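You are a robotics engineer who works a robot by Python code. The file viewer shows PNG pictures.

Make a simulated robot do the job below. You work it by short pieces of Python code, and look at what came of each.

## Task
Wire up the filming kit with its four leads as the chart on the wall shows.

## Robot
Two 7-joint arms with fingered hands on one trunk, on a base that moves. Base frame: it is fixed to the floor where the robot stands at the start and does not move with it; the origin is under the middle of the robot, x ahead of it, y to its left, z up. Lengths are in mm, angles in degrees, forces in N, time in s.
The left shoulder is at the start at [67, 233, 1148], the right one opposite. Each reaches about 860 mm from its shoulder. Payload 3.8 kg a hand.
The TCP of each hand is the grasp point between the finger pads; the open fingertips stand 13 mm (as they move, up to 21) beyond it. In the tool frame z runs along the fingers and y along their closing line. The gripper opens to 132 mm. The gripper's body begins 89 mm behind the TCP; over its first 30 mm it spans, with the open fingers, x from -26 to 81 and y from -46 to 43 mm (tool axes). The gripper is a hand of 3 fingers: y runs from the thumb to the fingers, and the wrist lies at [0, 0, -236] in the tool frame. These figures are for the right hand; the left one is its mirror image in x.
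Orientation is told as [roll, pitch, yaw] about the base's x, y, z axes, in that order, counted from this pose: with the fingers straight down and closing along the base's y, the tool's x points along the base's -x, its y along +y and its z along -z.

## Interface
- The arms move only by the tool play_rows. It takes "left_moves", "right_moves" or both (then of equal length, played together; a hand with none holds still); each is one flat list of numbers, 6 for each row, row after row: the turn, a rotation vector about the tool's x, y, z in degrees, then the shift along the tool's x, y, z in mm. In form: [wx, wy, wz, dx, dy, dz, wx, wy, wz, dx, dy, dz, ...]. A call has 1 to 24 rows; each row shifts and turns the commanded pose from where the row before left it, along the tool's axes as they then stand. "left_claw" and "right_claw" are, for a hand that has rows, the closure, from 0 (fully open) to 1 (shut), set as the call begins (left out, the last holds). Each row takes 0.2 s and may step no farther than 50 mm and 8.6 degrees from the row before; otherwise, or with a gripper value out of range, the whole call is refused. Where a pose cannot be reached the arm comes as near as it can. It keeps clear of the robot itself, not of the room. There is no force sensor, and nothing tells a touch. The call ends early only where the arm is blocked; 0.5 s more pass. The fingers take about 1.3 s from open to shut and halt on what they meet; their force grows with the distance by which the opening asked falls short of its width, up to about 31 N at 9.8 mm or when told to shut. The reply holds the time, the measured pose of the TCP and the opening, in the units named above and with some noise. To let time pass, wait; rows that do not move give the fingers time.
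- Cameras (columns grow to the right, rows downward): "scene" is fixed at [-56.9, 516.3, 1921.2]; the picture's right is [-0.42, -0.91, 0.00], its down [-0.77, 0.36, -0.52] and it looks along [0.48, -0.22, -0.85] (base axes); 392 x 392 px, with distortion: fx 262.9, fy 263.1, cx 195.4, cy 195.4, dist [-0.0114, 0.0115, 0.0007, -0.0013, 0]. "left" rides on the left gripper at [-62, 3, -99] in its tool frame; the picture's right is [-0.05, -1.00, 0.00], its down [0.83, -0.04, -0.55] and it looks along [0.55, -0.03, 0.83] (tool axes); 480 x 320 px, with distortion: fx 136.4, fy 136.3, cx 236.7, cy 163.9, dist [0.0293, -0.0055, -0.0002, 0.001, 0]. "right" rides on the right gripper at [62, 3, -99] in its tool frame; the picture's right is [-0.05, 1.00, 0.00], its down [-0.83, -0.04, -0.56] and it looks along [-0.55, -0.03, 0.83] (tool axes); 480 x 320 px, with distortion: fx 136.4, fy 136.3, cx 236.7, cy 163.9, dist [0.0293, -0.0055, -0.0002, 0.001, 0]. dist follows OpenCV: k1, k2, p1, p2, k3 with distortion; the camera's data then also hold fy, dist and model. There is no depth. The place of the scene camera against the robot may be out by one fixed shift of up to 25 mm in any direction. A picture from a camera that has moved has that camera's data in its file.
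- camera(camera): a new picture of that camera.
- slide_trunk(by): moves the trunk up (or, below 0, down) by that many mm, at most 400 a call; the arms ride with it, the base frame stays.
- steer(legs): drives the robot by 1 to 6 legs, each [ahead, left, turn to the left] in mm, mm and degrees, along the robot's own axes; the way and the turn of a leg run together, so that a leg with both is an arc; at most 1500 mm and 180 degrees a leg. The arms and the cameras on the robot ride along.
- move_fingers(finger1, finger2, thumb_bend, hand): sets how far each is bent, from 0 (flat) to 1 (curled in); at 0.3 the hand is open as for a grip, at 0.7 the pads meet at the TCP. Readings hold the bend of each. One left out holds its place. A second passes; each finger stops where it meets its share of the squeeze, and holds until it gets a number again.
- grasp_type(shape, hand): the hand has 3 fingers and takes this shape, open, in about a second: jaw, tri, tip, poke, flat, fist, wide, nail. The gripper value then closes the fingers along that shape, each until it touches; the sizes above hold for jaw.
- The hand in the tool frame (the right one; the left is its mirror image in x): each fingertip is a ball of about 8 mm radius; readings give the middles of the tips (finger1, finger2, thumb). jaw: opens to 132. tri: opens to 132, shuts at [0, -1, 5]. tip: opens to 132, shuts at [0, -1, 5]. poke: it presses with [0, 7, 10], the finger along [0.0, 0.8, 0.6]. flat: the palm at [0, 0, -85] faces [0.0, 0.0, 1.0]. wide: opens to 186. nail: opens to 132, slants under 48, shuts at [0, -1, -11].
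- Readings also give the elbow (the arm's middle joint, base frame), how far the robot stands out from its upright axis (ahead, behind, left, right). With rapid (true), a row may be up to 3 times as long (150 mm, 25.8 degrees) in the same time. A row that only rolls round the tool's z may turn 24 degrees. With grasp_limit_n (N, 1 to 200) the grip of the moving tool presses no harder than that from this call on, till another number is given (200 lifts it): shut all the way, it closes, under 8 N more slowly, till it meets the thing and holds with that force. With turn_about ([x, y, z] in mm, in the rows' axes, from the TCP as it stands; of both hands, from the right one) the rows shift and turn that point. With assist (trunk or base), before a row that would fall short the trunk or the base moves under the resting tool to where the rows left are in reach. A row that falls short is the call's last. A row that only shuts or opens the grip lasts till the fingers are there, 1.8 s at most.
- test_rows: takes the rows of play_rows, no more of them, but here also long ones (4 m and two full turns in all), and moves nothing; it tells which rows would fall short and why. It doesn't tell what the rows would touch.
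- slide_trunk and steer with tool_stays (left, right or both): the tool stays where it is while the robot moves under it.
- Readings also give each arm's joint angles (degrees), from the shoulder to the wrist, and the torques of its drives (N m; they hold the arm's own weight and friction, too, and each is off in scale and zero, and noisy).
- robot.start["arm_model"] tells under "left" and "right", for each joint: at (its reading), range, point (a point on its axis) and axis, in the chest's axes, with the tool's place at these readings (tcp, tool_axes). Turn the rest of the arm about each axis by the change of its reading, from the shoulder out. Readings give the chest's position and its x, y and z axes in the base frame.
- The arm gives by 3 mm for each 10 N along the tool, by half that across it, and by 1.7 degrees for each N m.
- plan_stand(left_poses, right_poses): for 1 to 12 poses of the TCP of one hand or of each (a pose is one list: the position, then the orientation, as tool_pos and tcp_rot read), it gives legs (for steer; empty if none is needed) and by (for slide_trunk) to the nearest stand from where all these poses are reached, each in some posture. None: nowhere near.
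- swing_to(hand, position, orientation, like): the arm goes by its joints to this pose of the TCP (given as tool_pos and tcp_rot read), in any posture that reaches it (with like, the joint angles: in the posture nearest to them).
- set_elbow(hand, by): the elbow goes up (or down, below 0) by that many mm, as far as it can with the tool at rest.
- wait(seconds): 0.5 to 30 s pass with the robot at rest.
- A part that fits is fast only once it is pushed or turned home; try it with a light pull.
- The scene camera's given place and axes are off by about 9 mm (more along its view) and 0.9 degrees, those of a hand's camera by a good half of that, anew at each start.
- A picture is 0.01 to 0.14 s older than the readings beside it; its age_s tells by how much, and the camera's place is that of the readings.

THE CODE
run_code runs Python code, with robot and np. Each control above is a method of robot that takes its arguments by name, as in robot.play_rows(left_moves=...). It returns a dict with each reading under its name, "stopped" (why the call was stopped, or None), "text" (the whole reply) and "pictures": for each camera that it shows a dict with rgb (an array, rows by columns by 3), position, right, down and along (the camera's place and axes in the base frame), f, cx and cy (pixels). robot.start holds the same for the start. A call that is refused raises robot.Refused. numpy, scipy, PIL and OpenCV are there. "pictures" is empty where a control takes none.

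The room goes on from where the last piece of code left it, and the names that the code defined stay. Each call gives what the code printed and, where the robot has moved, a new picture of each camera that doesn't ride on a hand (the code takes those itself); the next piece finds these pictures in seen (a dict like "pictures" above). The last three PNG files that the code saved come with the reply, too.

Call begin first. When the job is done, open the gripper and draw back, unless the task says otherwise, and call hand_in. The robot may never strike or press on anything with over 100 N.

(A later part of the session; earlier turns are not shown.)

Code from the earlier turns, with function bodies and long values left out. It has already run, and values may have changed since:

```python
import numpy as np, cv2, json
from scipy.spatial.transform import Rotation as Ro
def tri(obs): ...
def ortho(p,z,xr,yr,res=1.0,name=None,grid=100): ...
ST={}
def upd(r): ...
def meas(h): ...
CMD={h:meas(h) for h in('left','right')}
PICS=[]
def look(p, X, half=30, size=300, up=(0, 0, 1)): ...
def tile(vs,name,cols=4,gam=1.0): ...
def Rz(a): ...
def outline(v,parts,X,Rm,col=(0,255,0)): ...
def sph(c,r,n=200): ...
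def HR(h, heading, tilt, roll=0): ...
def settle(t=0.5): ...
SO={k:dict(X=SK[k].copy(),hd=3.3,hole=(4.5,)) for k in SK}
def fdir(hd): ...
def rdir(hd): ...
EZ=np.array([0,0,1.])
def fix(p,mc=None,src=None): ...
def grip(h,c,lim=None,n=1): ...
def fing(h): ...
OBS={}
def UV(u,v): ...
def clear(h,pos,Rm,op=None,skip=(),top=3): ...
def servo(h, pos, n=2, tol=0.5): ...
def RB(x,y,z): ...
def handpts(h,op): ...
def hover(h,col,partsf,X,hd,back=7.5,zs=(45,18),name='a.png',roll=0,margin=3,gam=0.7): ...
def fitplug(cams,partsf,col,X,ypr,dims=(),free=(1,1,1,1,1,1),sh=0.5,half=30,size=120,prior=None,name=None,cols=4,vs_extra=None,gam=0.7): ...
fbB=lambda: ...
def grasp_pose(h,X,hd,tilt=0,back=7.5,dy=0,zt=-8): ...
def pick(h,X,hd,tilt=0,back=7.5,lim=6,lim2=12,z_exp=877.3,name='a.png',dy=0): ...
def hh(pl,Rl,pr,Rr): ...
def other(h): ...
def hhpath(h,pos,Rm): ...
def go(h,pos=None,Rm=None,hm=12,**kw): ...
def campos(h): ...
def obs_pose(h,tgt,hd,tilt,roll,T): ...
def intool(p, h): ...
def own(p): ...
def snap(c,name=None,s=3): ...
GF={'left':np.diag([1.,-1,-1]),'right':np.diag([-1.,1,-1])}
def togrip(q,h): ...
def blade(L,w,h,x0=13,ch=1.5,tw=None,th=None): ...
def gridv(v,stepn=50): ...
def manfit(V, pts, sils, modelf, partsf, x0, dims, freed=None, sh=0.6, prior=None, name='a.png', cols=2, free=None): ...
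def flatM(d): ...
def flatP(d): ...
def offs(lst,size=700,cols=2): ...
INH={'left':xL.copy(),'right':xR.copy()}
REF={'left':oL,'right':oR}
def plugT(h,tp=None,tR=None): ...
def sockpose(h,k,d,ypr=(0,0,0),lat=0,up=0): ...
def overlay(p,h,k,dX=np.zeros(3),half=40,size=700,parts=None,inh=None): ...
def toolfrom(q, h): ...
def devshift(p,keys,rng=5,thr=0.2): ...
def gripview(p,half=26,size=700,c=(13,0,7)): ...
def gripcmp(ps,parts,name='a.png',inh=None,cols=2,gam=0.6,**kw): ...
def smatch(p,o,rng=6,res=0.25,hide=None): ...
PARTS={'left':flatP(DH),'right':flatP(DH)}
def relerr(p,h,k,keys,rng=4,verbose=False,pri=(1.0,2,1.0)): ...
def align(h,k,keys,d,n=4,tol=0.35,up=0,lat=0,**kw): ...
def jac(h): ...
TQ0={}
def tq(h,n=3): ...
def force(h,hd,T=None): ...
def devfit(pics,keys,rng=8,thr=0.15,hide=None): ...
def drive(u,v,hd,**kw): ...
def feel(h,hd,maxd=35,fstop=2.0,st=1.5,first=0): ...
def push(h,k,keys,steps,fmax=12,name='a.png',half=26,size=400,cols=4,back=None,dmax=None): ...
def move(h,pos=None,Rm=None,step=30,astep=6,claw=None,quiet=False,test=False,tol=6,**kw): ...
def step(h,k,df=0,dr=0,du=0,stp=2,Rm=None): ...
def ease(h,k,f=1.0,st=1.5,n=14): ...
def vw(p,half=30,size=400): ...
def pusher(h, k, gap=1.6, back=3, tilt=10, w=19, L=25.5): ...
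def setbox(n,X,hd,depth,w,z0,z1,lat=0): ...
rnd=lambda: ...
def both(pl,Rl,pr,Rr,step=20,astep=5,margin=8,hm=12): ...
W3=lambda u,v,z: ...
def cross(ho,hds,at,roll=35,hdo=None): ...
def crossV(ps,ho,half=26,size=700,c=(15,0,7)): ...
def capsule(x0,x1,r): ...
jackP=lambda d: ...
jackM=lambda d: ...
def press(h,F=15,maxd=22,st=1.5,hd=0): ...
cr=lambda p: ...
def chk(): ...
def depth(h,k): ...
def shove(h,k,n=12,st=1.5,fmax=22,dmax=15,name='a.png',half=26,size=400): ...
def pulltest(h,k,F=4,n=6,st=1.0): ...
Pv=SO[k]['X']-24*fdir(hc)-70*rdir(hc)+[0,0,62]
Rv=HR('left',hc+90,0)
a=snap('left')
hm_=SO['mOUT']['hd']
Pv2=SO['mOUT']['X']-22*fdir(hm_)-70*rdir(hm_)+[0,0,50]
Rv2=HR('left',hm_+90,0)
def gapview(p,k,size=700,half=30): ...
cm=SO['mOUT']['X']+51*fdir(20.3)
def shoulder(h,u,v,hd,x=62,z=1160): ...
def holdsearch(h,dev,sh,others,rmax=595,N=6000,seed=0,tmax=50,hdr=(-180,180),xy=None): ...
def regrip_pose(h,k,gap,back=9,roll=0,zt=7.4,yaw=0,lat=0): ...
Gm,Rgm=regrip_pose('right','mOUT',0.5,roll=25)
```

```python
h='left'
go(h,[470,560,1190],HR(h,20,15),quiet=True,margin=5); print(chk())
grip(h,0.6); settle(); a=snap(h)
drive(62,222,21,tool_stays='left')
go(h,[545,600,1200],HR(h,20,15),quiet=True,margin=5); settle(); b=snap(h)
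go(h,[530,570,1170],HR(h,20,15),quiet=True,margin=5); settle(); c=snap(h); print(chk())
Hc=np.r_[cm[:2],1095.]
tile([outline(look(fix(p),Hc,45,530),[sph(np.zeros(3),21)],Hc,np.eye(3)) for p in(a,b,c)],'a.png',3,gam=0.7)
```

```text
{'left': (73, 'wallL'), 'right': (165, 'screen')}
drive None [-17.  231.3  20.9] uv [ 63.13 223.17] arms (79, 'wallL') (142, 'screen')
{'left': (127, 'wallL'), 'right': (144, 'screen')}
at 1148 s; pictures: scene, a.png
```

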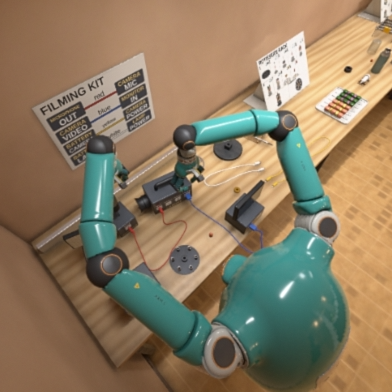

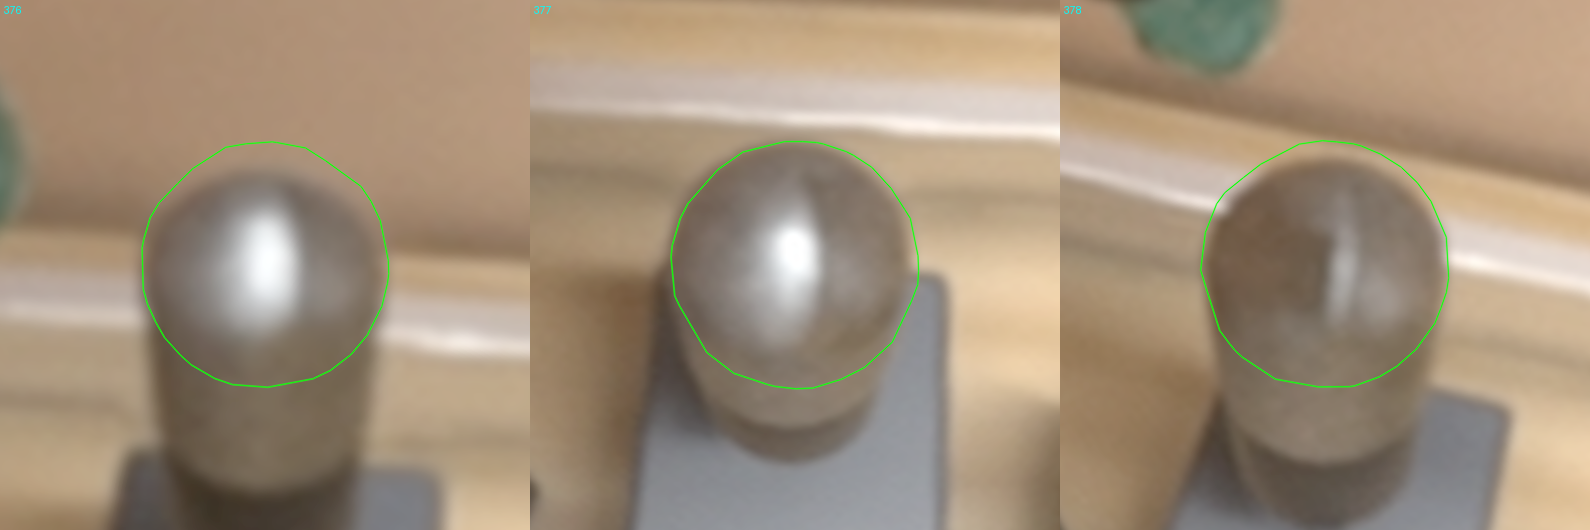

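```python
V=[look(fix(p),Hc,45,530) for p in(a,b,c)]
Hc2,e=tri(list(zip(V,[(263,292),(261,264),(265,277)]))); print(Hc2,e)
grip('left',0.96)
Rh=HR('left',20,15); Ph=Hc2-Rh@np.array([0,1.5,5+25.2])
go('left',Ph+[0,0,25],Rh,quiet=True,margin=3,step=10); servo('left',Ph+[0,0,25]); go('left',CMD['left'][0]-[0,0,18],quiet=True,margin=-20,step=5); servo('left',Ph+[0,0,7]); settle(); a=snap('left')
h='right'; k='mOUT'
G,Rg=regrip_pose(h,k,6,roll=25); ps=[]
go(h,[400,440,1080],Rg,quiet=True); print(chk())
go(h,G-35*fdir(20.3)-75*Rg[:,2],Rg,quiet=True,step=15,margin=5); print(chk()); settle(); ps.append(snap(h))
go(h,G-10*fdir(20.3)-40*Rg[:,2],Rg,quiet=True,step=15,margin=5); print(chk()); settle(); ps.append(snap(h))
tile([look(fix(a),Hc2,45,530)]+[outline(overlay(p,h,k,half=40,size=530),PARTS[h],SO[k]['X']-19*fdir(20.3),Rz(20.3)) for p in ps],'a.png',3)
```

```text
[ 539.2   601.62 1081.94] [0.3964816121310031, 0.10245057667203766, 0.48878536520358007]
{'left': (97, 'wallL'), 'right': (114, 'screen')}
{'left': (97, 'wallL'), 'right': (69, 'screen')}
{'left': (97, 'wallL'), 'right': (46, 'screen')}
at 1160 s; pictures: scene, a.png
```

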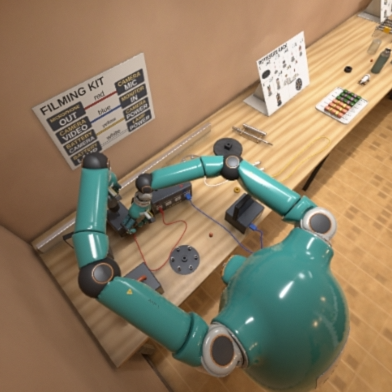

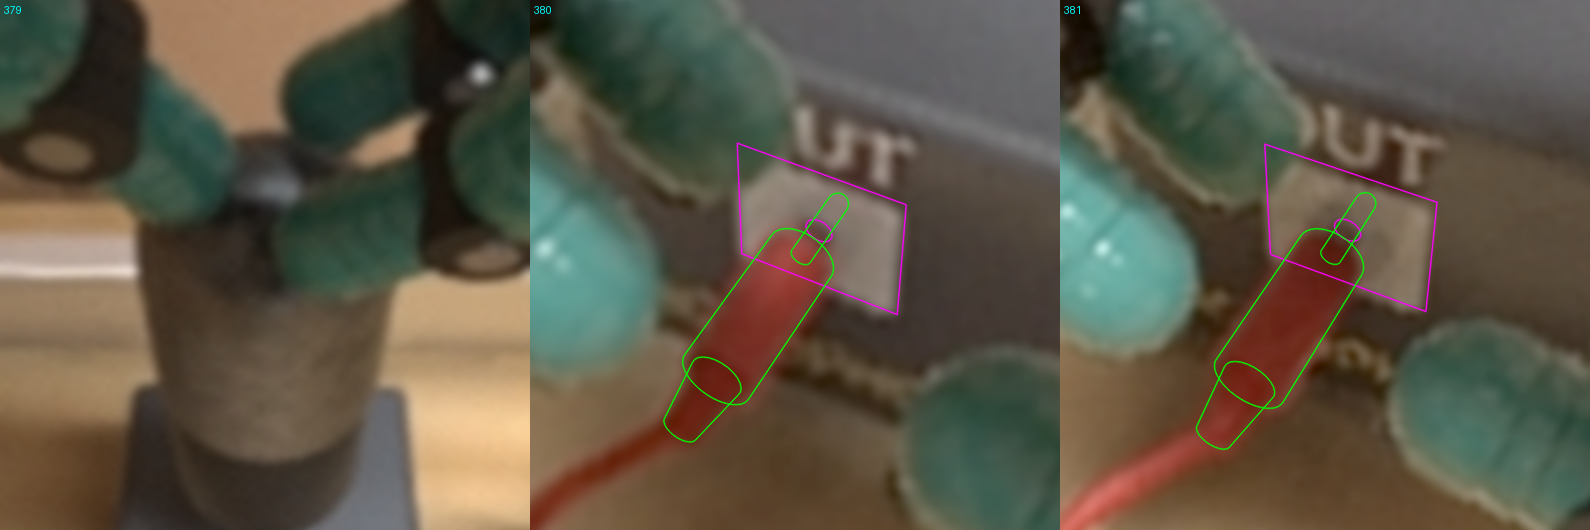

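```python
press('left',14,maxd=20); print('left force',force('left',20.3))
G,Rg=regrip_pose(h,k,6,back=8.2,roll=25,yaw=2,lat=-1.2,zt=7.6)
G=G+0.4*rdir(20.3)
go(h,G-15*Rg[:,2],Rg,quiet=True,step=6,margin=1); servo(h,G-15*Rg[:,2]); move(h,CMD[h][0]+15*Rg[:,2],step=4,quiet=True); servo(h,G); print(chk())
TQ0[h]=tq(h); a=snap(h)
grip(h,1,lim=6); settle(2); fing(h); b=snap(h); grip(h,1,lim=20); settle(1); fing(h); c=snap(h); print(force(h,20.3))
INH[h]=np.array([8.2,-1.2,7.6,-2,0,0])
tile([overlay(p,h,k,parts=PARTS[h],half=30,size=530) for p in(a,b,c)],'a.png',3)
```

```text
[(1115.4, 1117.0, -1.8), (1113.9, 1116.5, -3.7), (1112.4, 1115.7, -4.9), (1110.9, 1115.2, -7.1), (1109.4, 1115.3, -9.3), (1107.9, 1115.3, -12.2), (1106.4, 1115.2, -15.3)]
left jaw open 7.7 bend [0.69, 0.68, 0.68] tips [[-12.0, 9.8, 4.7], [11.7, 10.6, 4.9], [-0.4, -11.5, 2.5]]
left force [  1.75  -0.25 -15.33]
{'left': (96, 'wallL'), 'right': (26, 'screen')}
right nail open 3.5 bend [0.75, 0.74, 0.89] tips [[11.4, 7.3, -11.4], [-12.3, 10.5, -11.4], [-0.3, -13.3, -11.9]]
right nail open 1.6 bend [0.75, 0.74, 0.89] tips [[11.5, 7.1, -9.9], [-11.6, 8.5, -11.1], [0.3, -12.4, -11.5]]
[ 0.43  0.81 -1.25]
at 1175 s; pictures: scene, a.png
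```

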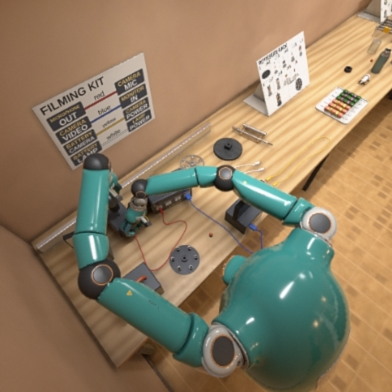

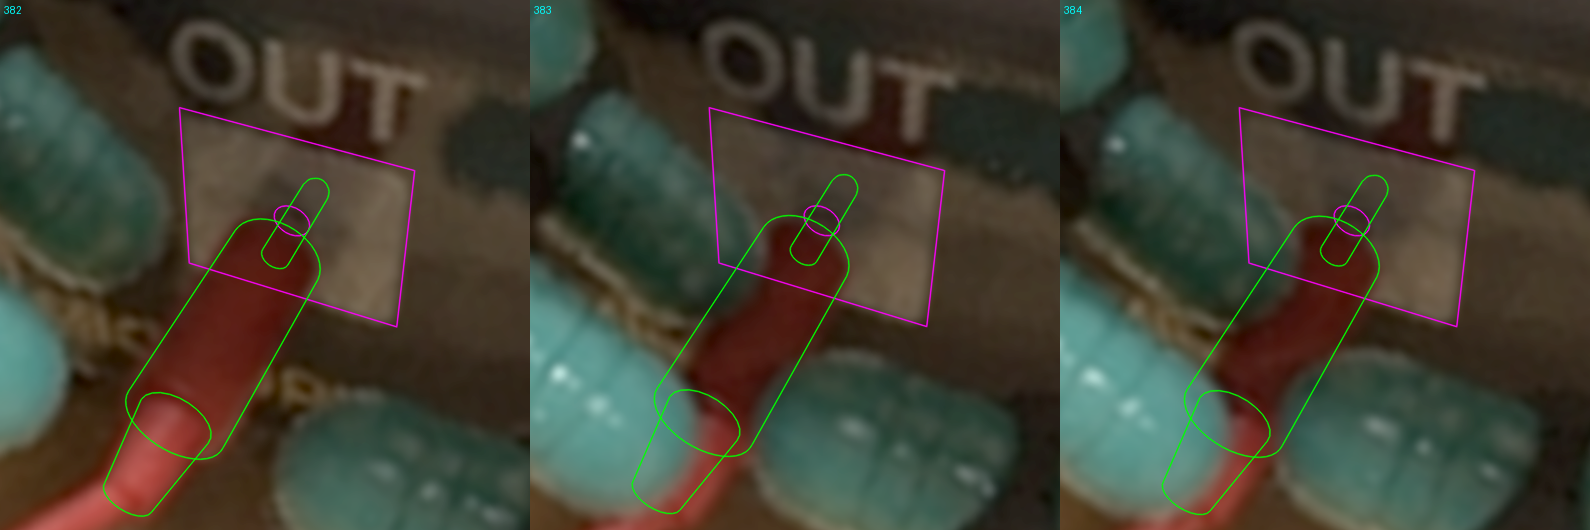

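```python
p=shove(h,k,n=12,fmax=17,dmax=17)
```

```text
F   2.5   0.3  -2.1  depth   8.5 -0.8 -0.6  holder moved  0.0 1.5
F   6.8  -0.3  -1.5  depth   8.1 -0.8  0.6  holder moved  0.0 1.5
F   8.2   0.1  -1.1  depth   8.3 -0.7  0.6  holder moved  0.0 1.5
F  11.1  -0.4  -1.6  depth   8.7 -1.3  0.4  holder moved  0.0 1.5
F  12.5  -2.3  -2.7  depth   8.9 -1.0 -0.1  holder moved  0.0 1.5
F  14.3  -2.6  -2.4  depth   9.2 -1.1 -0.1  holder moved -0.1 1.4
F  18.2  -3.2  -2.4  depth   9.5 -1.7  0.2  holder moved -0.2 1.4
{'left': (92, 'wallL'), 'right': (25, 'screen')}
at 1178 s; pictures: scene, a.png
```

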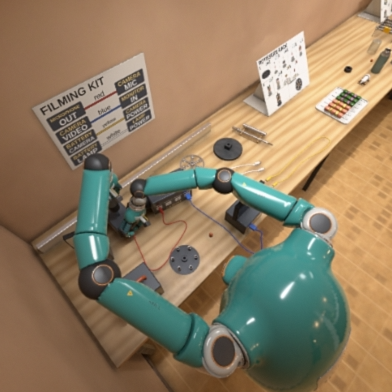

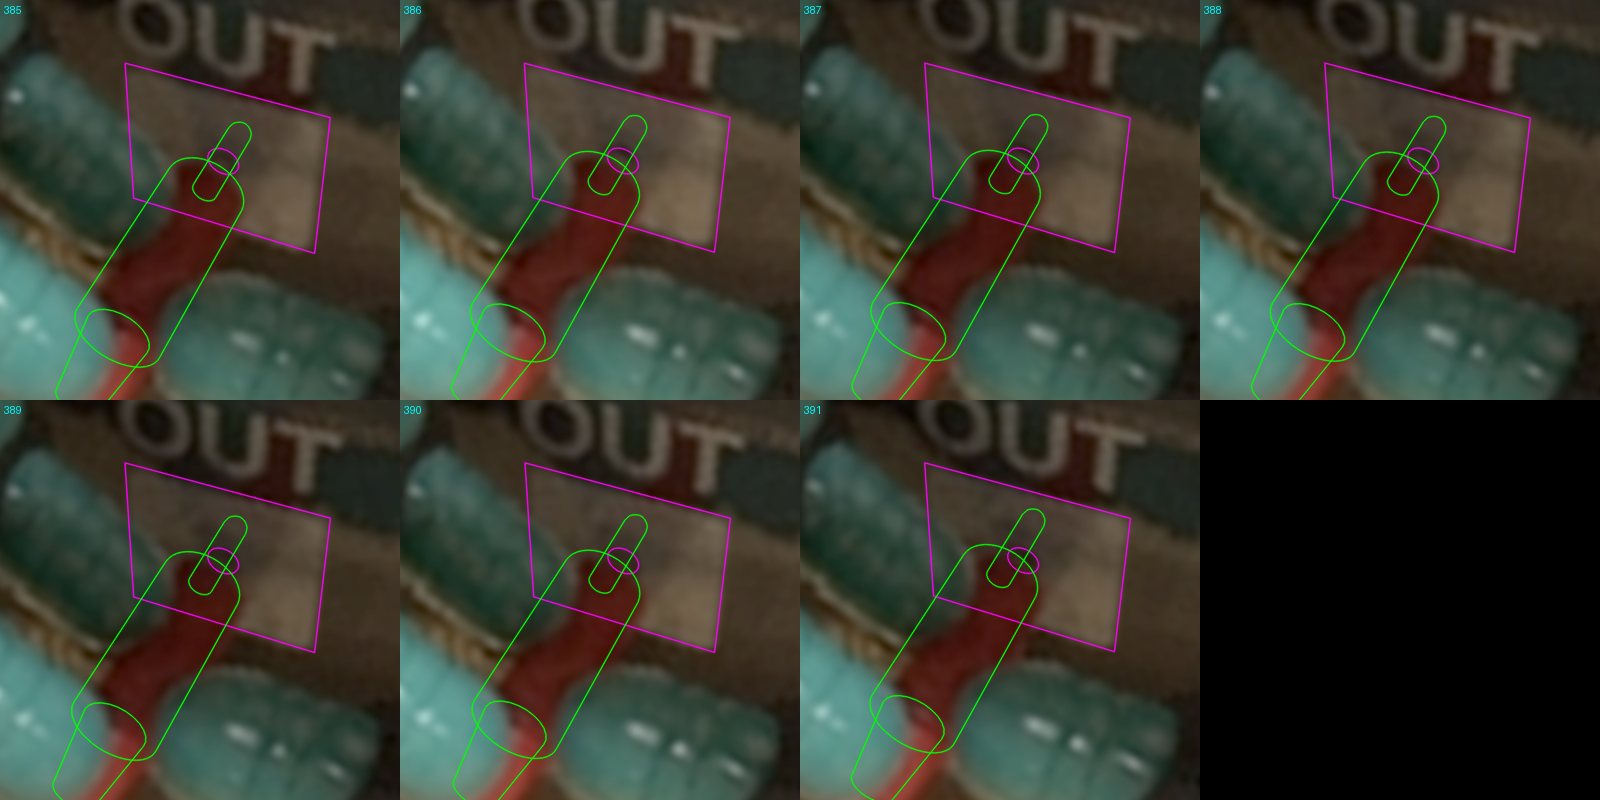

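```python
move('left',CMD['left'][0]-[0,0,3],step=1.5,quiet=True,tol=25); print('left',force('left',20.3))
def wig(h,k,moves,dstop):
    for df,dr,du in moves:
        step(h,k,df,dr,du); Fz=force(h,SO[k]['hd']); e=depth(h,k)
        print((df,dr,du),'F %5.1f %5.1f %5.1f  depth %5.1f %4.1f %4.1f'%(*Fz,*e))
        if e[0]>dstop: break
wig(h,k,[(0,1,0.7),(0,1,0.7),(0,0,1),(0,1,0),(0,0,-1.5),(0,-1,0),(1,0,0.7),(1,0.5,0),(1,0,0)],12.5)
p=snap(h); tile([overlay(p,h,k,parts=PARTS[h],half=30,size=600)],'a.png',1); print(chk())
```

```text
left [ -3.36   0.11 -16.51]
(0, 1, 0.7) F  17.3  -1.0  -2.7  depth   9.6 -1.4  0.3
(0, 1, 0.7) F  16.0   0.6  -0.0  depth  10.4 -0.8 -0.4
(0, 0, 1) F   8.7   1.6   0.4  depth  13.0 -0.8  0.6
{'left': (91, 'wallL'), 'right': (23, 'screen')}
at 1180 s; pictures: scene, a.png
```

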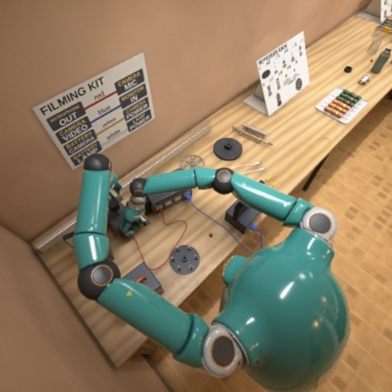

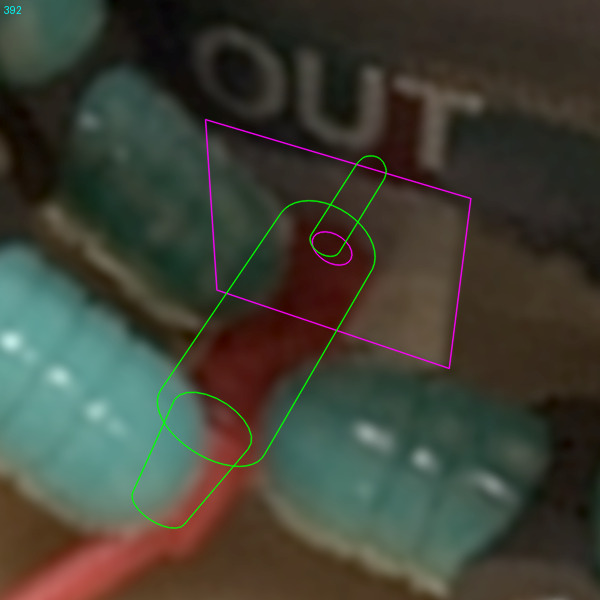

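```python
def shove2(h,k,n=14,st=1.5,fmax=18,dmax=17,name='a.png',half=26,size=400,gain=0.35,pics=True):
    vs=[]; hd=SO[k]['hd']; o=other(h); p0=meas(o)[0]; Fz=force(h,hd)
    for i in range(n):
        c=np.clip(-gain*Fz[1:],-1,1)*(abs(Fz[1:])>0.8)
        step(h,k,st if np.hypot(*Fz[1:])<2.5 else st/3,c[0],c[1]); Fz=force(h,hd); e=depth(h,k)
        print('F %5.1f %5.1f %5.1f  depth %5.1f %4.1f %4.1f  holder moved %4.1f'%(*Fz,*e,(meas(o)[0]-p0)@fdir(hd)),ST[h+'_opening'])
        if pics: p=snap(h); vs.append(overlay(p,h,k,parts=PARTS[h],half=half,size=size))
        if Fz[0]>fmax or e[0]>dmax: break
    if pics: tile(vs,name,4)
    print(chk())
shove2(h,k,fmax=17,dmax=17)
ease(h,k,1.0,1.5); b=pulltest(h,k)
grip(h,0.84); settle(); fing(h)
Rm=CMD[h][1]; move(h,CMD[h][0]-4*fdir(20.3)-10*Rm[:,2],step=4,quiet=True); move(h,CMD[h][0]-10*fdir(20.3)-25*Rm[:,2],step=8,quiet=True); settle(); a=snap(h)
move('left',CMD['left'][0]+[0,0,14],step=3,quiet=True,tol=25); move('left',CMD['left'][0]+[0,0,50],step=15,quiet=True); settle(); b=snap(h)
tile([overlay(p,h,k,half=36,size=600) for p in(a,b)],'b.png',2)
```

```text
F  11.0   0.1   0.2  depth  13.1 -1.0  0.5  holder moved  0.0 1.2
F  15.4  -0.7  -0.8  depth  13.3 -1.1  0.5  holder moved -0.1 1.2
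F  18.5  -1.8  -1.3  depth  14.7 -1.4  0.3  holder moved -0.1 1.2
{'left': (91, 'wallL'), 'right': (22, 'screen')}
ease [(14.1, -21.0), (12.7, -21.1), (6.6, -21.5), (4.8, -21.6), (2.3, -21.7), (-1.5, -20.6)]
pull [(-3.7, 12.8), (-3.6, 12.7), (-6.2, 12.6)]
back [(-3.6, 12.6), (-0.6, 12.7), (3.3, 12.7), (6.1, 13.8)]
ease [(4.8, -21.7), (1.4, -21.7), (1.7, -21.7), (-3.0, -22.8)]
right nail open 21.0 bend [0.7, 0.69, 0.52] tips [[12.3, 18.2, -10.5], [-12.4, 18.9, -11.2], [-0.7, -20.8, -11.9]]
at 1197 s; pictures: scene, a.png, b.png
```

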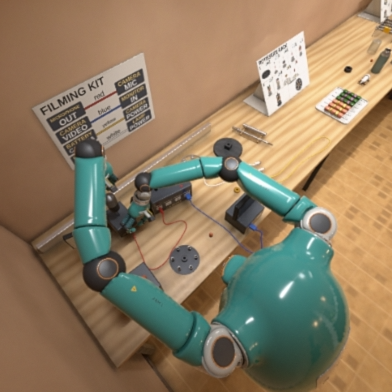

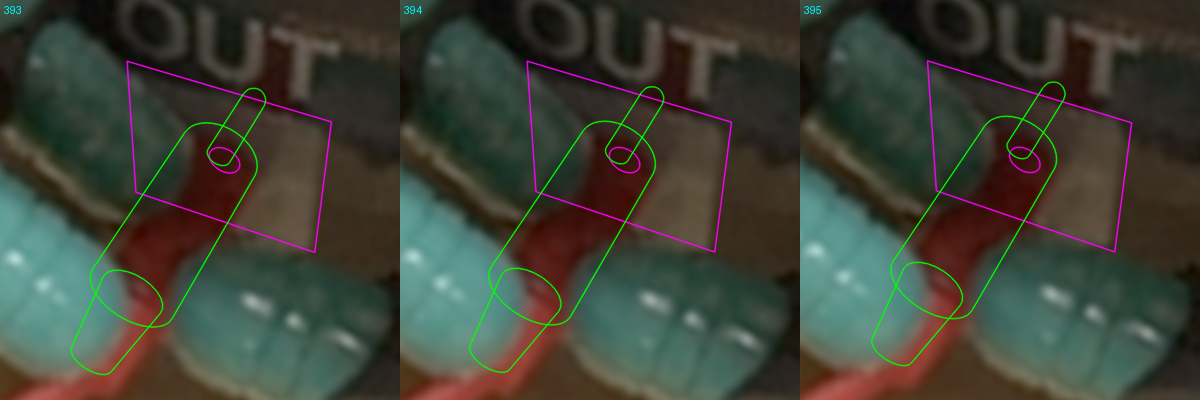

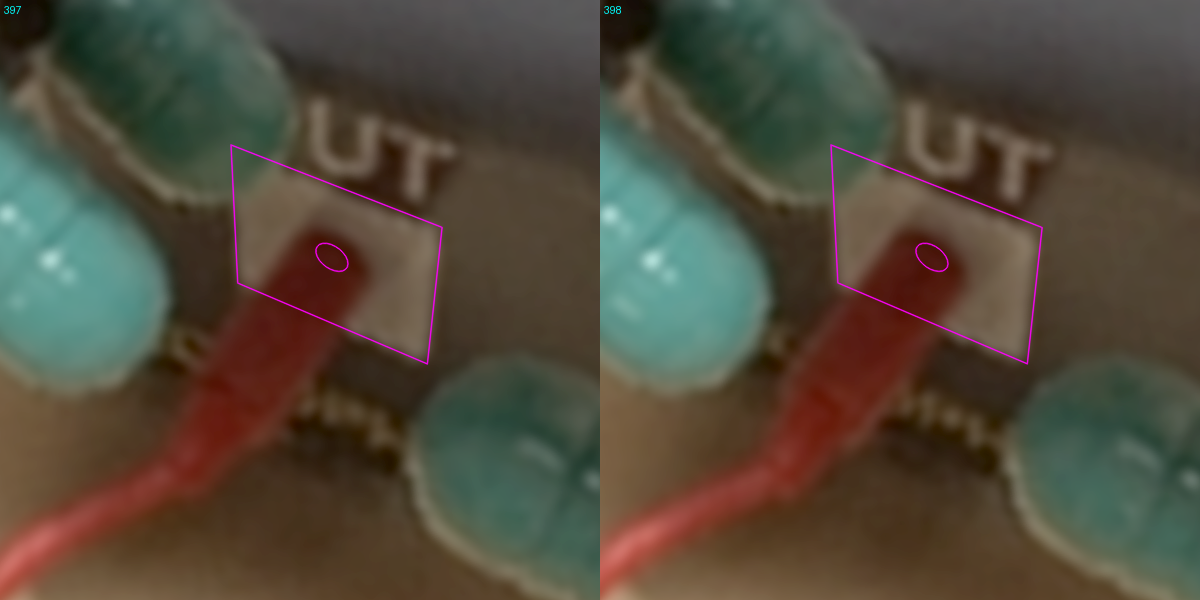

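```python
go('left',[520,600,1240],HR('left',20,25),quiet=True); print(chk())
go(h,[430,480,1060],HR(h,20,0,10),quiet=True,margin=5)
Pv=SO[k]['X']-26*fdir(20.3)+70*rdir(20.3)+[0,0,50]; Rv=HR(h,20.3-90,0); print(clear(h,Pv,Rv))
go(h,Pv-30*fdir(20.3)+[0,0,50],Rv,quiet=True); print(chk()); go(h,Pv,Rv,quiet=True,margin=4,step=12); settle(); p=snap(h); print(chk())
tile([gapview(p,'mOUT'),gapview(PICS[375],'cMIC')],'a.png',2,gam=0.6)
```

```text
{'left': (94, 'wallL'), 'right': (46, 'screen')}
[(8.7, 'lens'), (23.0, 'michead'), (26.1, 'mic')]
{'left': (94, 'wallL'), 'right': (104, 'screen')}
Traceback (most recent call last):
  File "code177", line 4, in <module>
    go(h,Pv-30*fdir(20.3)+[0,0,50],Rv,quiet=True); print(chk()); go(h,Pv,Rv,quiet=True,margin=4,step=12); settle(); p=snap(h); print(chk())
                                                                 ~~^^^^^^^^^^^^^^^^^^^^^^^^^^^^^^^^^^^^^
  File "code69", line 16, in go
    if d<hm: raise RuntimeError('hands too near %.1f'%d)
             ^^^^^^^^^^^^^^^^^^^^^^^^^^^^^^^^^^^^^^^^^^^
RuntimeError: hands too near 11.1
at 1204 s; pictures: scene
```

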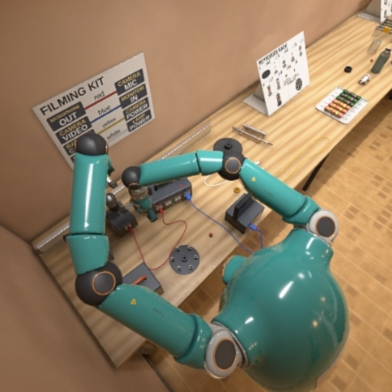

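```python
go('left',[520,630,1260],HR('left',20,30),quiet=True,hm=5); print(chk())
go(h,Pv,Rv,quiet=True,margin=4,step=12); settle(); p=snap(h); print(chk())
tile([gapview(p,'mOUT'),gapview(PICS[375],'cMIC')],'a.png',2,gam=0.6)
```

```text
{'left': (74, 'wallL'), 'right': (104, 'screen')}
{'left': (75, 'wallL'), 'right': (68, 'michead')}
at 1207 s; pictures: scene, a.png
```

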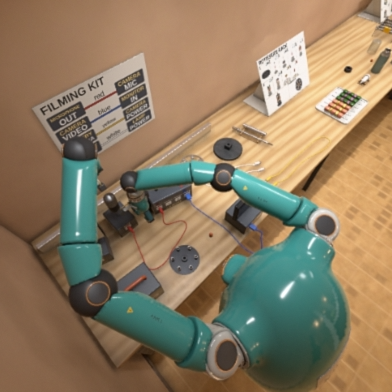

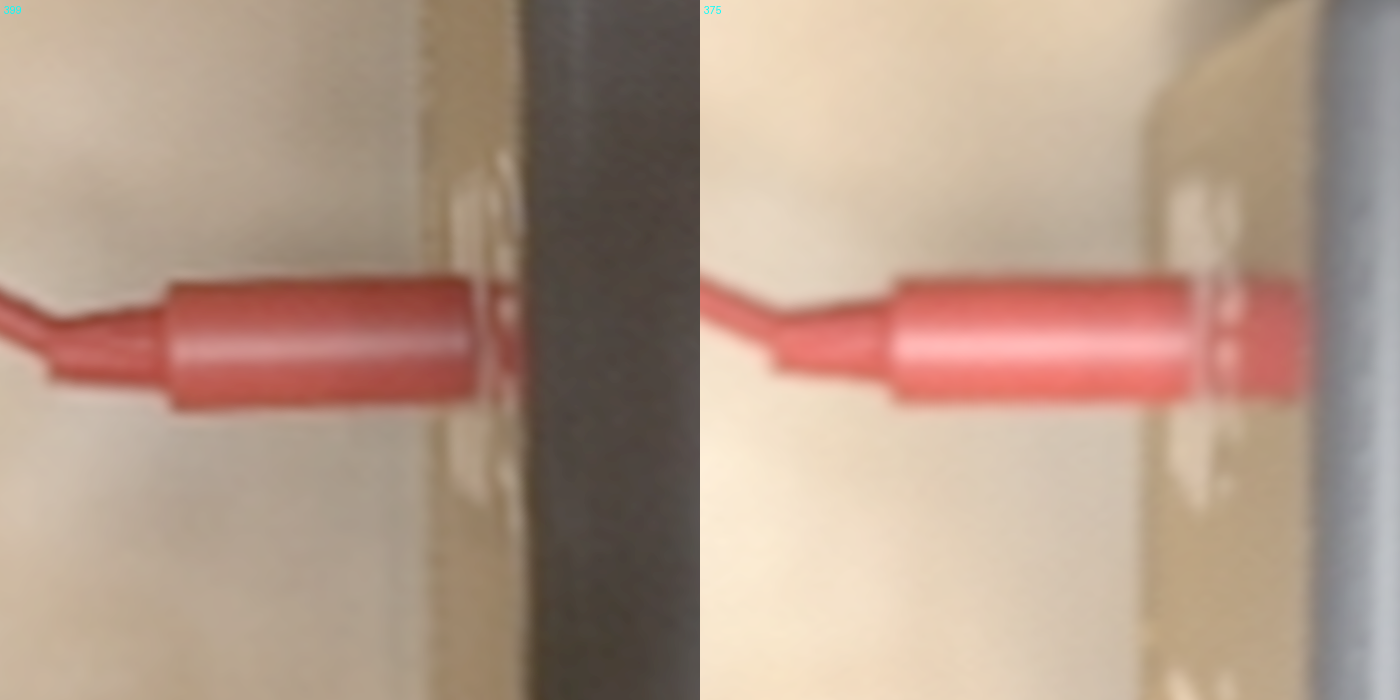

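```python
go(h,Pv-40*fdir(20.3)+40*rdir(20.3)+[0,0,80],Rv,quiet=True,margin=4)
go(h,[450,330,1180],HR(h,10,0),quiet=True); print(chk())
go('left',[470,560,1230],HR('left',20,15),quiet=True); print(chk())
drive(-30,100,20)
both(RB(380,150,1200),HR('left',20,0),RB(380,-150,1200),HR('right',20,0)); print(chk())
drive(-110,60,20); drive(-110,-280,20)
upd(robot.grasp_type(shape='jaw',hand='right')); grip('right',0.81)
upd(robot.grasp_type(shape='nail',hand='left')); grip('left',0.83)
go('left',RB(330,230,1220),HR('left',60,0),quiet=True)
go('right',[465,-130,1030],HR('right',105,0)); settle(); p=snap('right'); print(chk())
ortho(fix(p),884,(350,620),(-260,0),res=0.35,name='a.png',grid=20);
```

```text
{'left': (76, 'wallL'), 'right': (148, 'screen')}
{'left': (90, 'wallL'), 'right': (148, 'screen')}
drive None [-61.9  85.6  20. ] uv [-28.89 101.61] arms (215, 'wallL') (220, 'screen')
{'left': (133, 'wallL'), 'right': (257, 'screen')}
drive None [-126.2   20.4   20.1] uv [-111.61   62.33] arms (178, 'wallL') (307, 'screen')
drive None [ -11.9 -299.    19.9] uv [-113.45 -276.9 ] arms (287, 'screen') (391, 'bench')
right pos [ 465.3 -129.6 1028.4] rpy [ -0.2   0.2 105.2] err [ 0.3  0.4 -1.6] [-0.14 -0.25  0.2 ] open 23.1 j [120.0, 37.5, -81.2, 80.4, 106.9, -90.3, -106.9] elb [425.0, -425.0, 1256.0]
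{'left': (322, 'screen'), 'right': (208, 'screen')}
at 1235 s; pictures: scene, a.png
```

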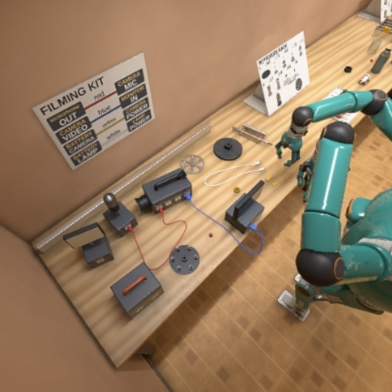

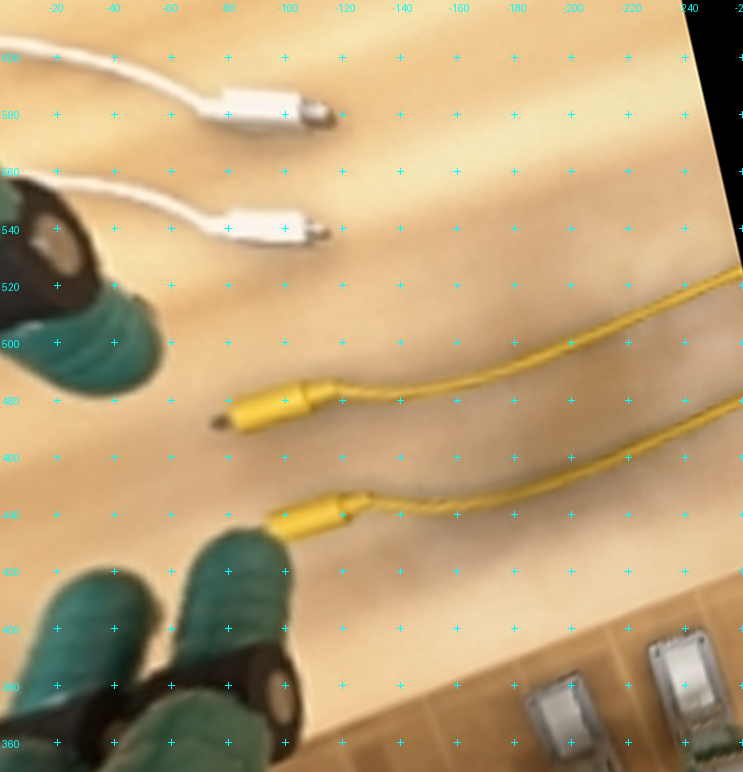

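```python
h='right'
X,hd=hover(h,'yellow',rnd,np.array([477.5,-95,884.5]),105,zs=(60,35),back=5,name='b.png')
G=np.r_[(X-5*fdir(hd))[:2],895.0]; move(h,CMD[h][0]+(G-meas(h)[0]),HR(h,hd,0),step=4,quiet=True); servo(h,G)
for i in range(1,5):
    move(h,CMD[h][0]-4*rdir(hd),quiet=True,claw=0.81-i*8/132); settle()
fing(h)
grip(h,0.66); move(h,CMD[h][0]+[0,0,75],step=10,quiet=True); upd(robot.grasp_type(shape='nail',hand=h)); settle(); p=snap(h); grip(h,0.83)
ortho(fix(p),884,(380,600),(-220,0),res=0.3,name='a.png',grid=20); print(chk())
```

```text
z 60 plug [478.66 -97.86 884.5 ] 106.95006788543785 in tool [-3.29 -0.07 54.99]
z 35 plug [479.28 -98.18 884.5 ] 107.02603377363768 in tool [-4.93  1.23 30.71]
right jaw open 57.3 bend [0.52, 0.53, 0.53] tips [[11.9, 36.3, 5.0], [-12.1, 37.2, 5.7], [-0.2, -36.7, 4.2]]
{'left': (323, 'screen'), 'right': (156, 'screen')}
at 1258 s; pictures: scene, b.png, a.png
```

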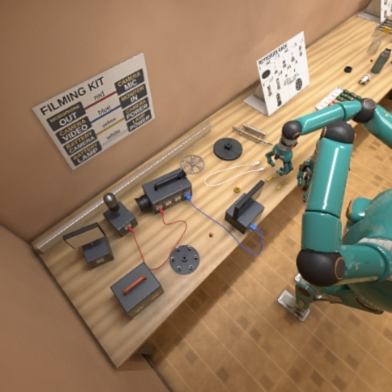

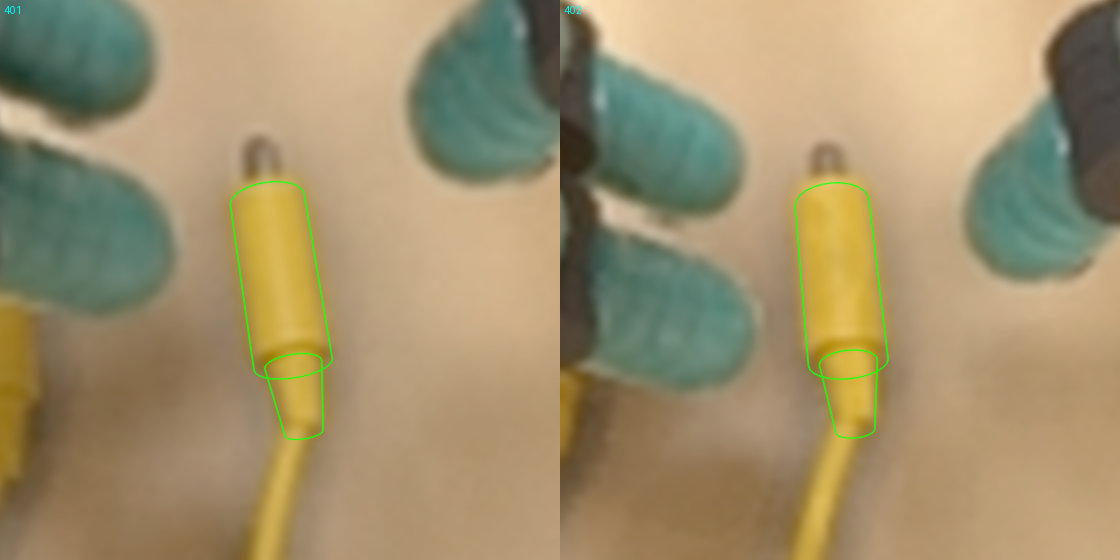

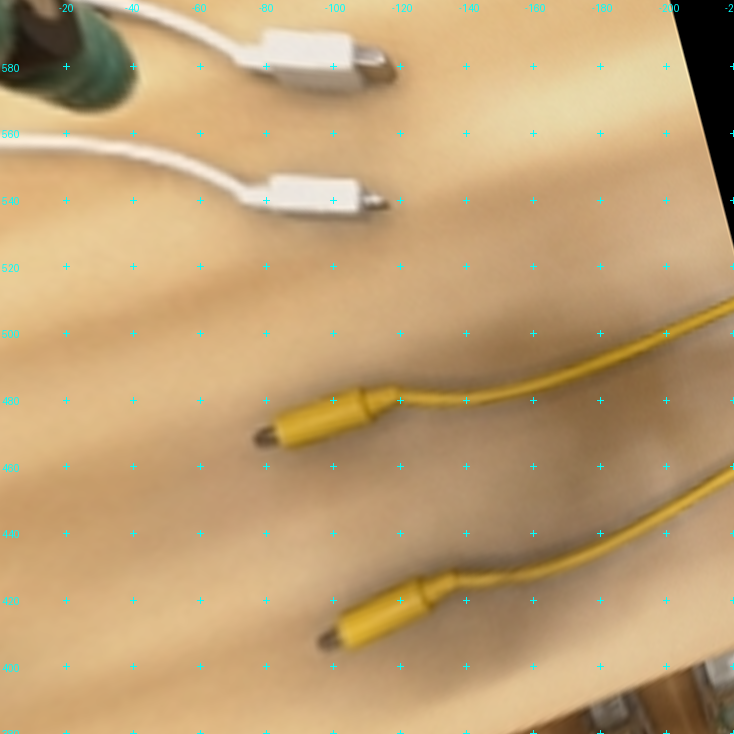

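```python
X,hd=hover(h,'yellow',rnd,np.array([475.5,-97.5,884.5]),108,zs=(45,18),back=8.2,name='b.png',margin=1)
c=pick(h,X,hd,back=8.2)
Xg,yg,_,_=fitplug([togrip(own(c),h)],rnd,'yellow',[8,0,7],[0,0,0],free=(1,1,0,1,0,0)); print(Xg,yg)
REF[h]=c; INH[h]=np.r_[Xg,yg]
```

```text
z 45 plug [474.64 -98.52 884.5 ] 107.6053569057026 in tool [-7.63  2.24 39.5 ]
z 18 plug [475.19 -98.5  884.5 ] 108.73349506542102 in tool [-8.36 -0.79 13.2 ]
[(np.float64(882.3), np.float64(880.9), [16.69, 3.97]), (np.float64(881.3), np.float64(879.1), [16.56, 4.51]), (np.float64(880.3), np.float64(879.1), [16.6, 5.06]), (np.float64(879.3), np.float64(878.9), [16.5, 4.48])]
right nail open 2.9 bend [0.75, 0.73, 0.58] tips [[12.3, 6.7, -10.2], [-12.0, 11.0, -10.2], [0.5, -13.2, -12.0]]
right nail open 2.9 bend [0.75, 0.73, 0.58] tips [[12.3, 6.7, -10.2], [-12.1, 10.9, -10.9], [0.5, -13.2, -12.0]]
right nail open 1.3 bend [0.75, 0.74, 0.58] tips [[12.3, 6.7, -10.2], [-11.7, 10.5, -10.9], [-0.1, -13.3, -9.8]]
[ 7.11 -1.72  7.  ] [3.09 0.   0.  ]
at 1275 s; pictures: scene, b.png, a.png
```

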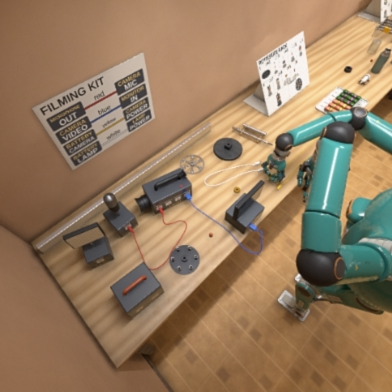

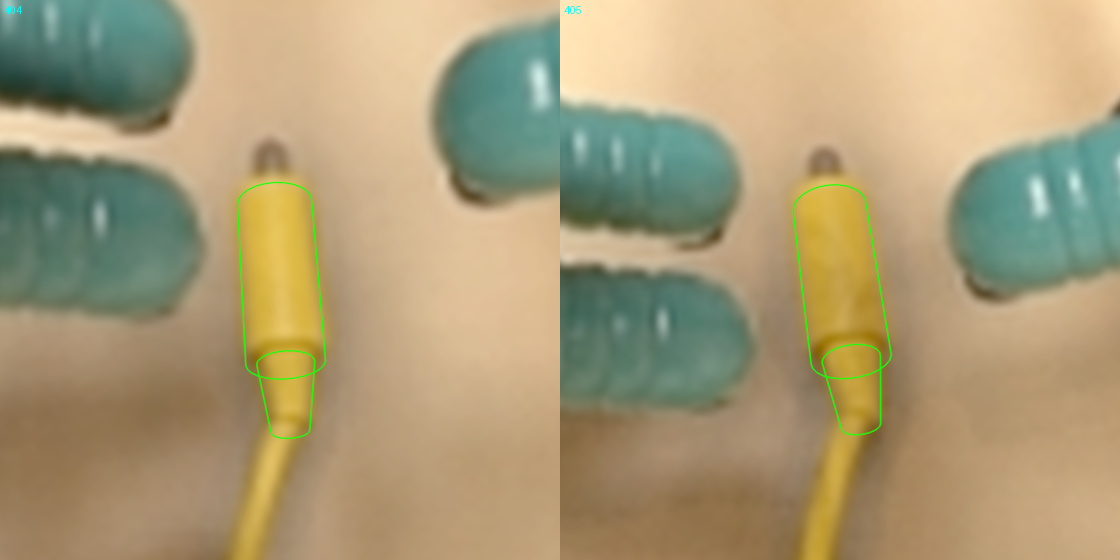

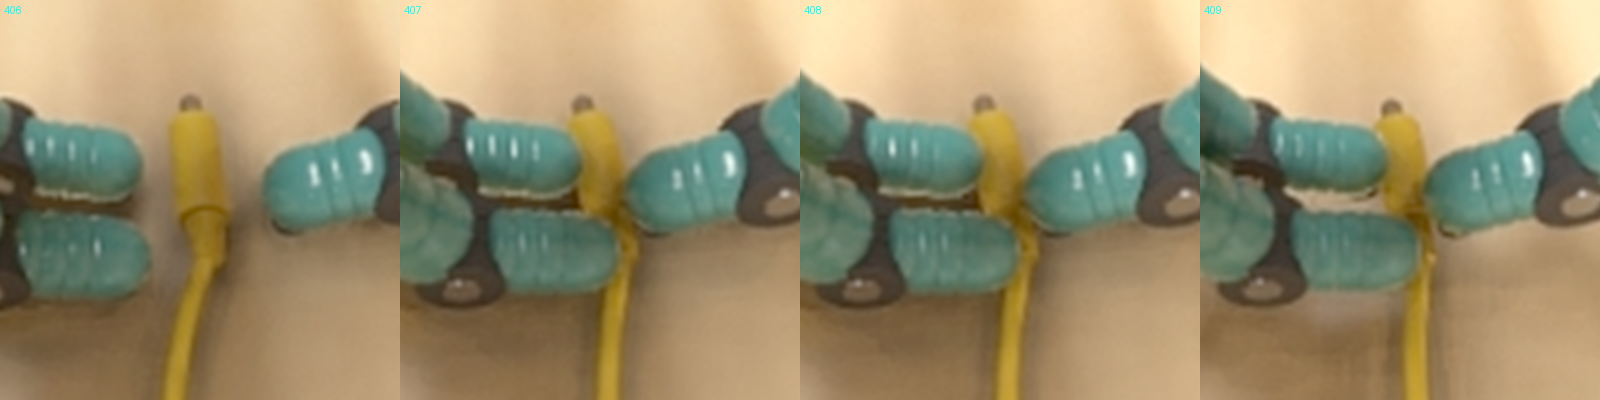

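```python
def touchdown(h,z_exp=877.5,maxd=3.5):
    move(h,CMD[h][0]+[0,0,z_exp+4-meas(h)[0][2]],step=3,quiet=True); TQ0[h]=tq(h,2); log=[]
    for i in range(12):
        move(h,CMD[h][0]-[0,0,1],quiet=True); z=meas(h)[0][2]; Fz=force(h,0)[2]; log.append((round(float(CMD[h][0][2]),1),float(z),round(float(Fz),1)))
        if Fz<-3.5 or (len(log)>=4 and abs(log[-4][1]-z)<0.8 and z<z_exp+0.8): break
    print(log)
move(h,CMD[h][0]-[0,0,15.5],step=3,quiet=True); grip(h,0.83); settle(); move(h,CMD[h][0]+[0,0,18],step=4,quiet=True)
X,hd=hover(h,'yellow',rnd,X,hd,zs=(20,18),back=8.2,name='b.png',margin=1)
c=pick(h,X,hd,back=7.8)
Xg,yg,_,_=fitplug([togrip(own(c),h)],rnd,'yellow',[8,0,7],[0,0,0],free=(1,1,0,1,0,0)); print(Xg,yg)
REF[h]=c; INH[h]=np.r_[Xg,yg]
```

```text
z 20 plug [476.92 -98.2  884.5 ] 111.82922766003256 in tool [-8.21 -1.9  14.8 ]
z 18 plug [476.53 -97.41 884.5 ] 111.86010005385273 in tool [-8.9  -0.33 12.9 ]
[(882.2, 881.2, -1.8), (881.2, 880.2, -0.7), (880.2, 878.7, -0.9), (879.2, 878.5, -0.1), (878.2, 876.4, -1.1), (877.2, 876.1, -2.7), (876.2, 876.4, -2.9), (875.2, 876.6, -7.2)]
right nail open 6.5 bend [0.74, 0.74, 0.57] tips [[12.2, 9.1, -10.9], [-12.3, 10.0, -11.1], [-0.1, -12.7, -12.3]]
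right nail open 6.1 bend [0.74, 0.74, 0.9] tips [[12.1, 8.3, -12.3], [-11.4, 9.8, -11.9], [0.2, -12.4, -13.6]]
right nail open 5.9 bend [0.74, 0.74, 0.9] tips [[12.1, 8.3, -12.3], [-12.8, 9.7, -10.9], [0.2, -12.4, -13.6]]
[ 6.58 -2.13  7.  ] [-0.7  0.   0. ]
at 1298 s; pictures: scene, b.png, a.png
```

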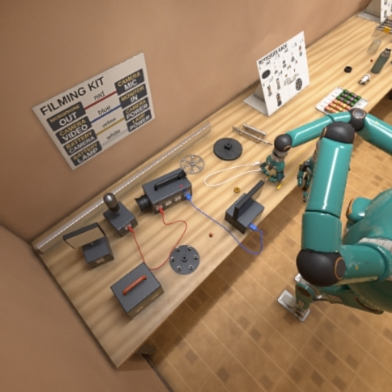

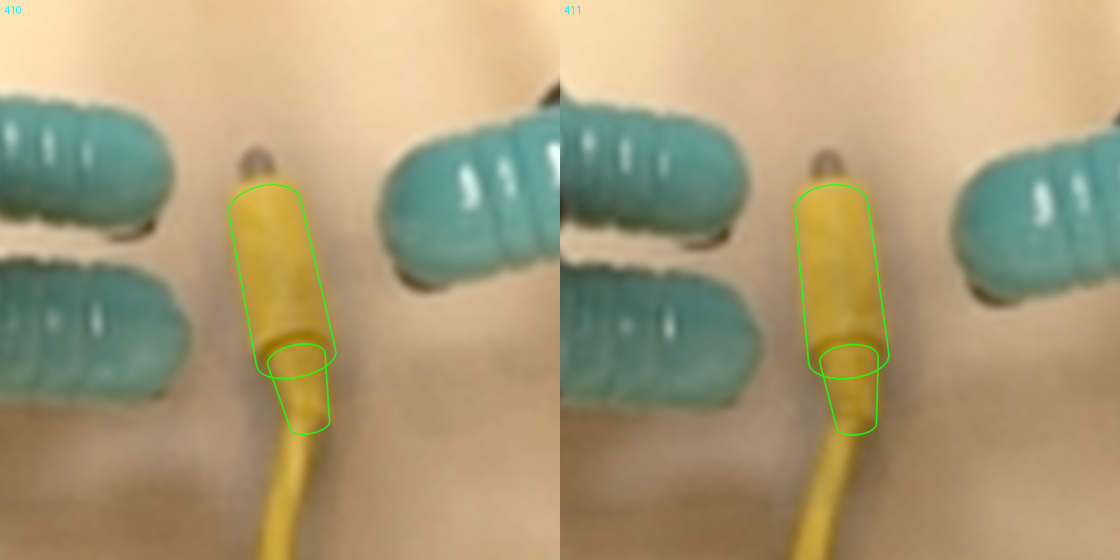

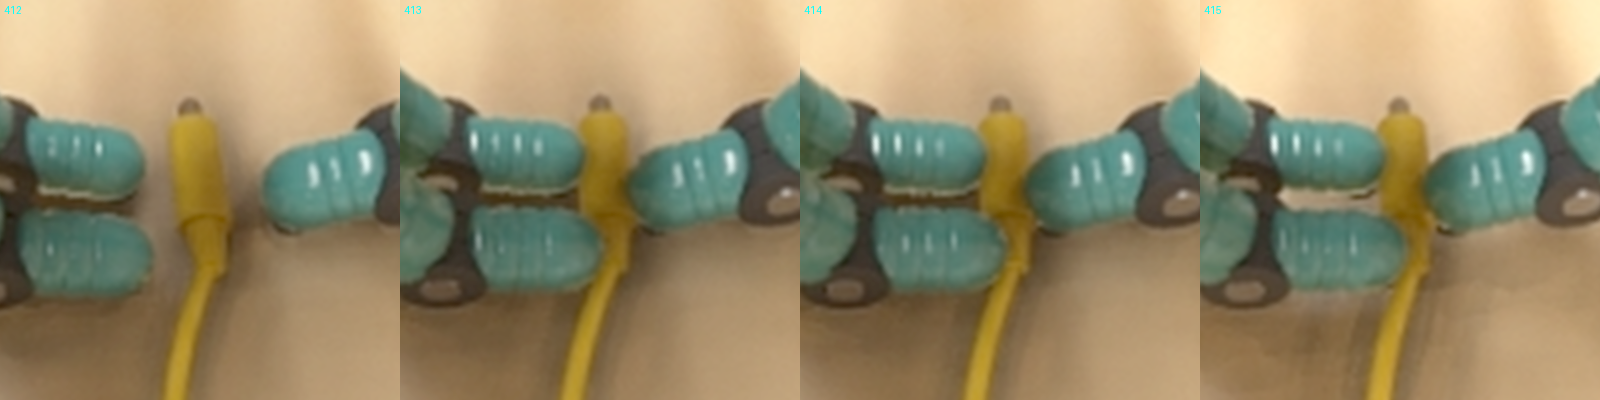

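```python
go('right',CMD['right'][0]+[0,0,40],step=10,margin=2,quiet=True)
go('right',[560,-260,1030],step=15,quiet=True)
h='left'
go(h,[400,-110,1130],HR(h,115,0),quiet=True); print(chk())
go(h,[416,-120,1010],HR(h,115,0),quiet=True); print(chk())
X,hd=hover(h,'yellow',rnd,np.array([416,-115,884.5]),116,zs=(70,45,18),back=8.2,name='b.png',margin=1); print(chk())
```

```text
{'left': (250, 'screen'), 'right': (206, 'sign')}
{'left': (162, 'screen'), 'right': (206, 'sign')}
z 70 plug [ 416.87 -116.12  884.5 ] 116.32909108168893 in tool [ 7.24  0.04 63.98]
z 45 plug [ 416.84 -115.71  884.5 ] 115.93310996464658 in tool [ 8.58  0.88 39.18]
z 18 plug [ 416.76 -116.43  884.5 ] 115.80676313549962 in tool [ 7.63 -0.43 12.5 ]
{'left': (83, 'screen'), 'right': (204, 'sign')}
at 1316 s; pictures: scene, b.png
```

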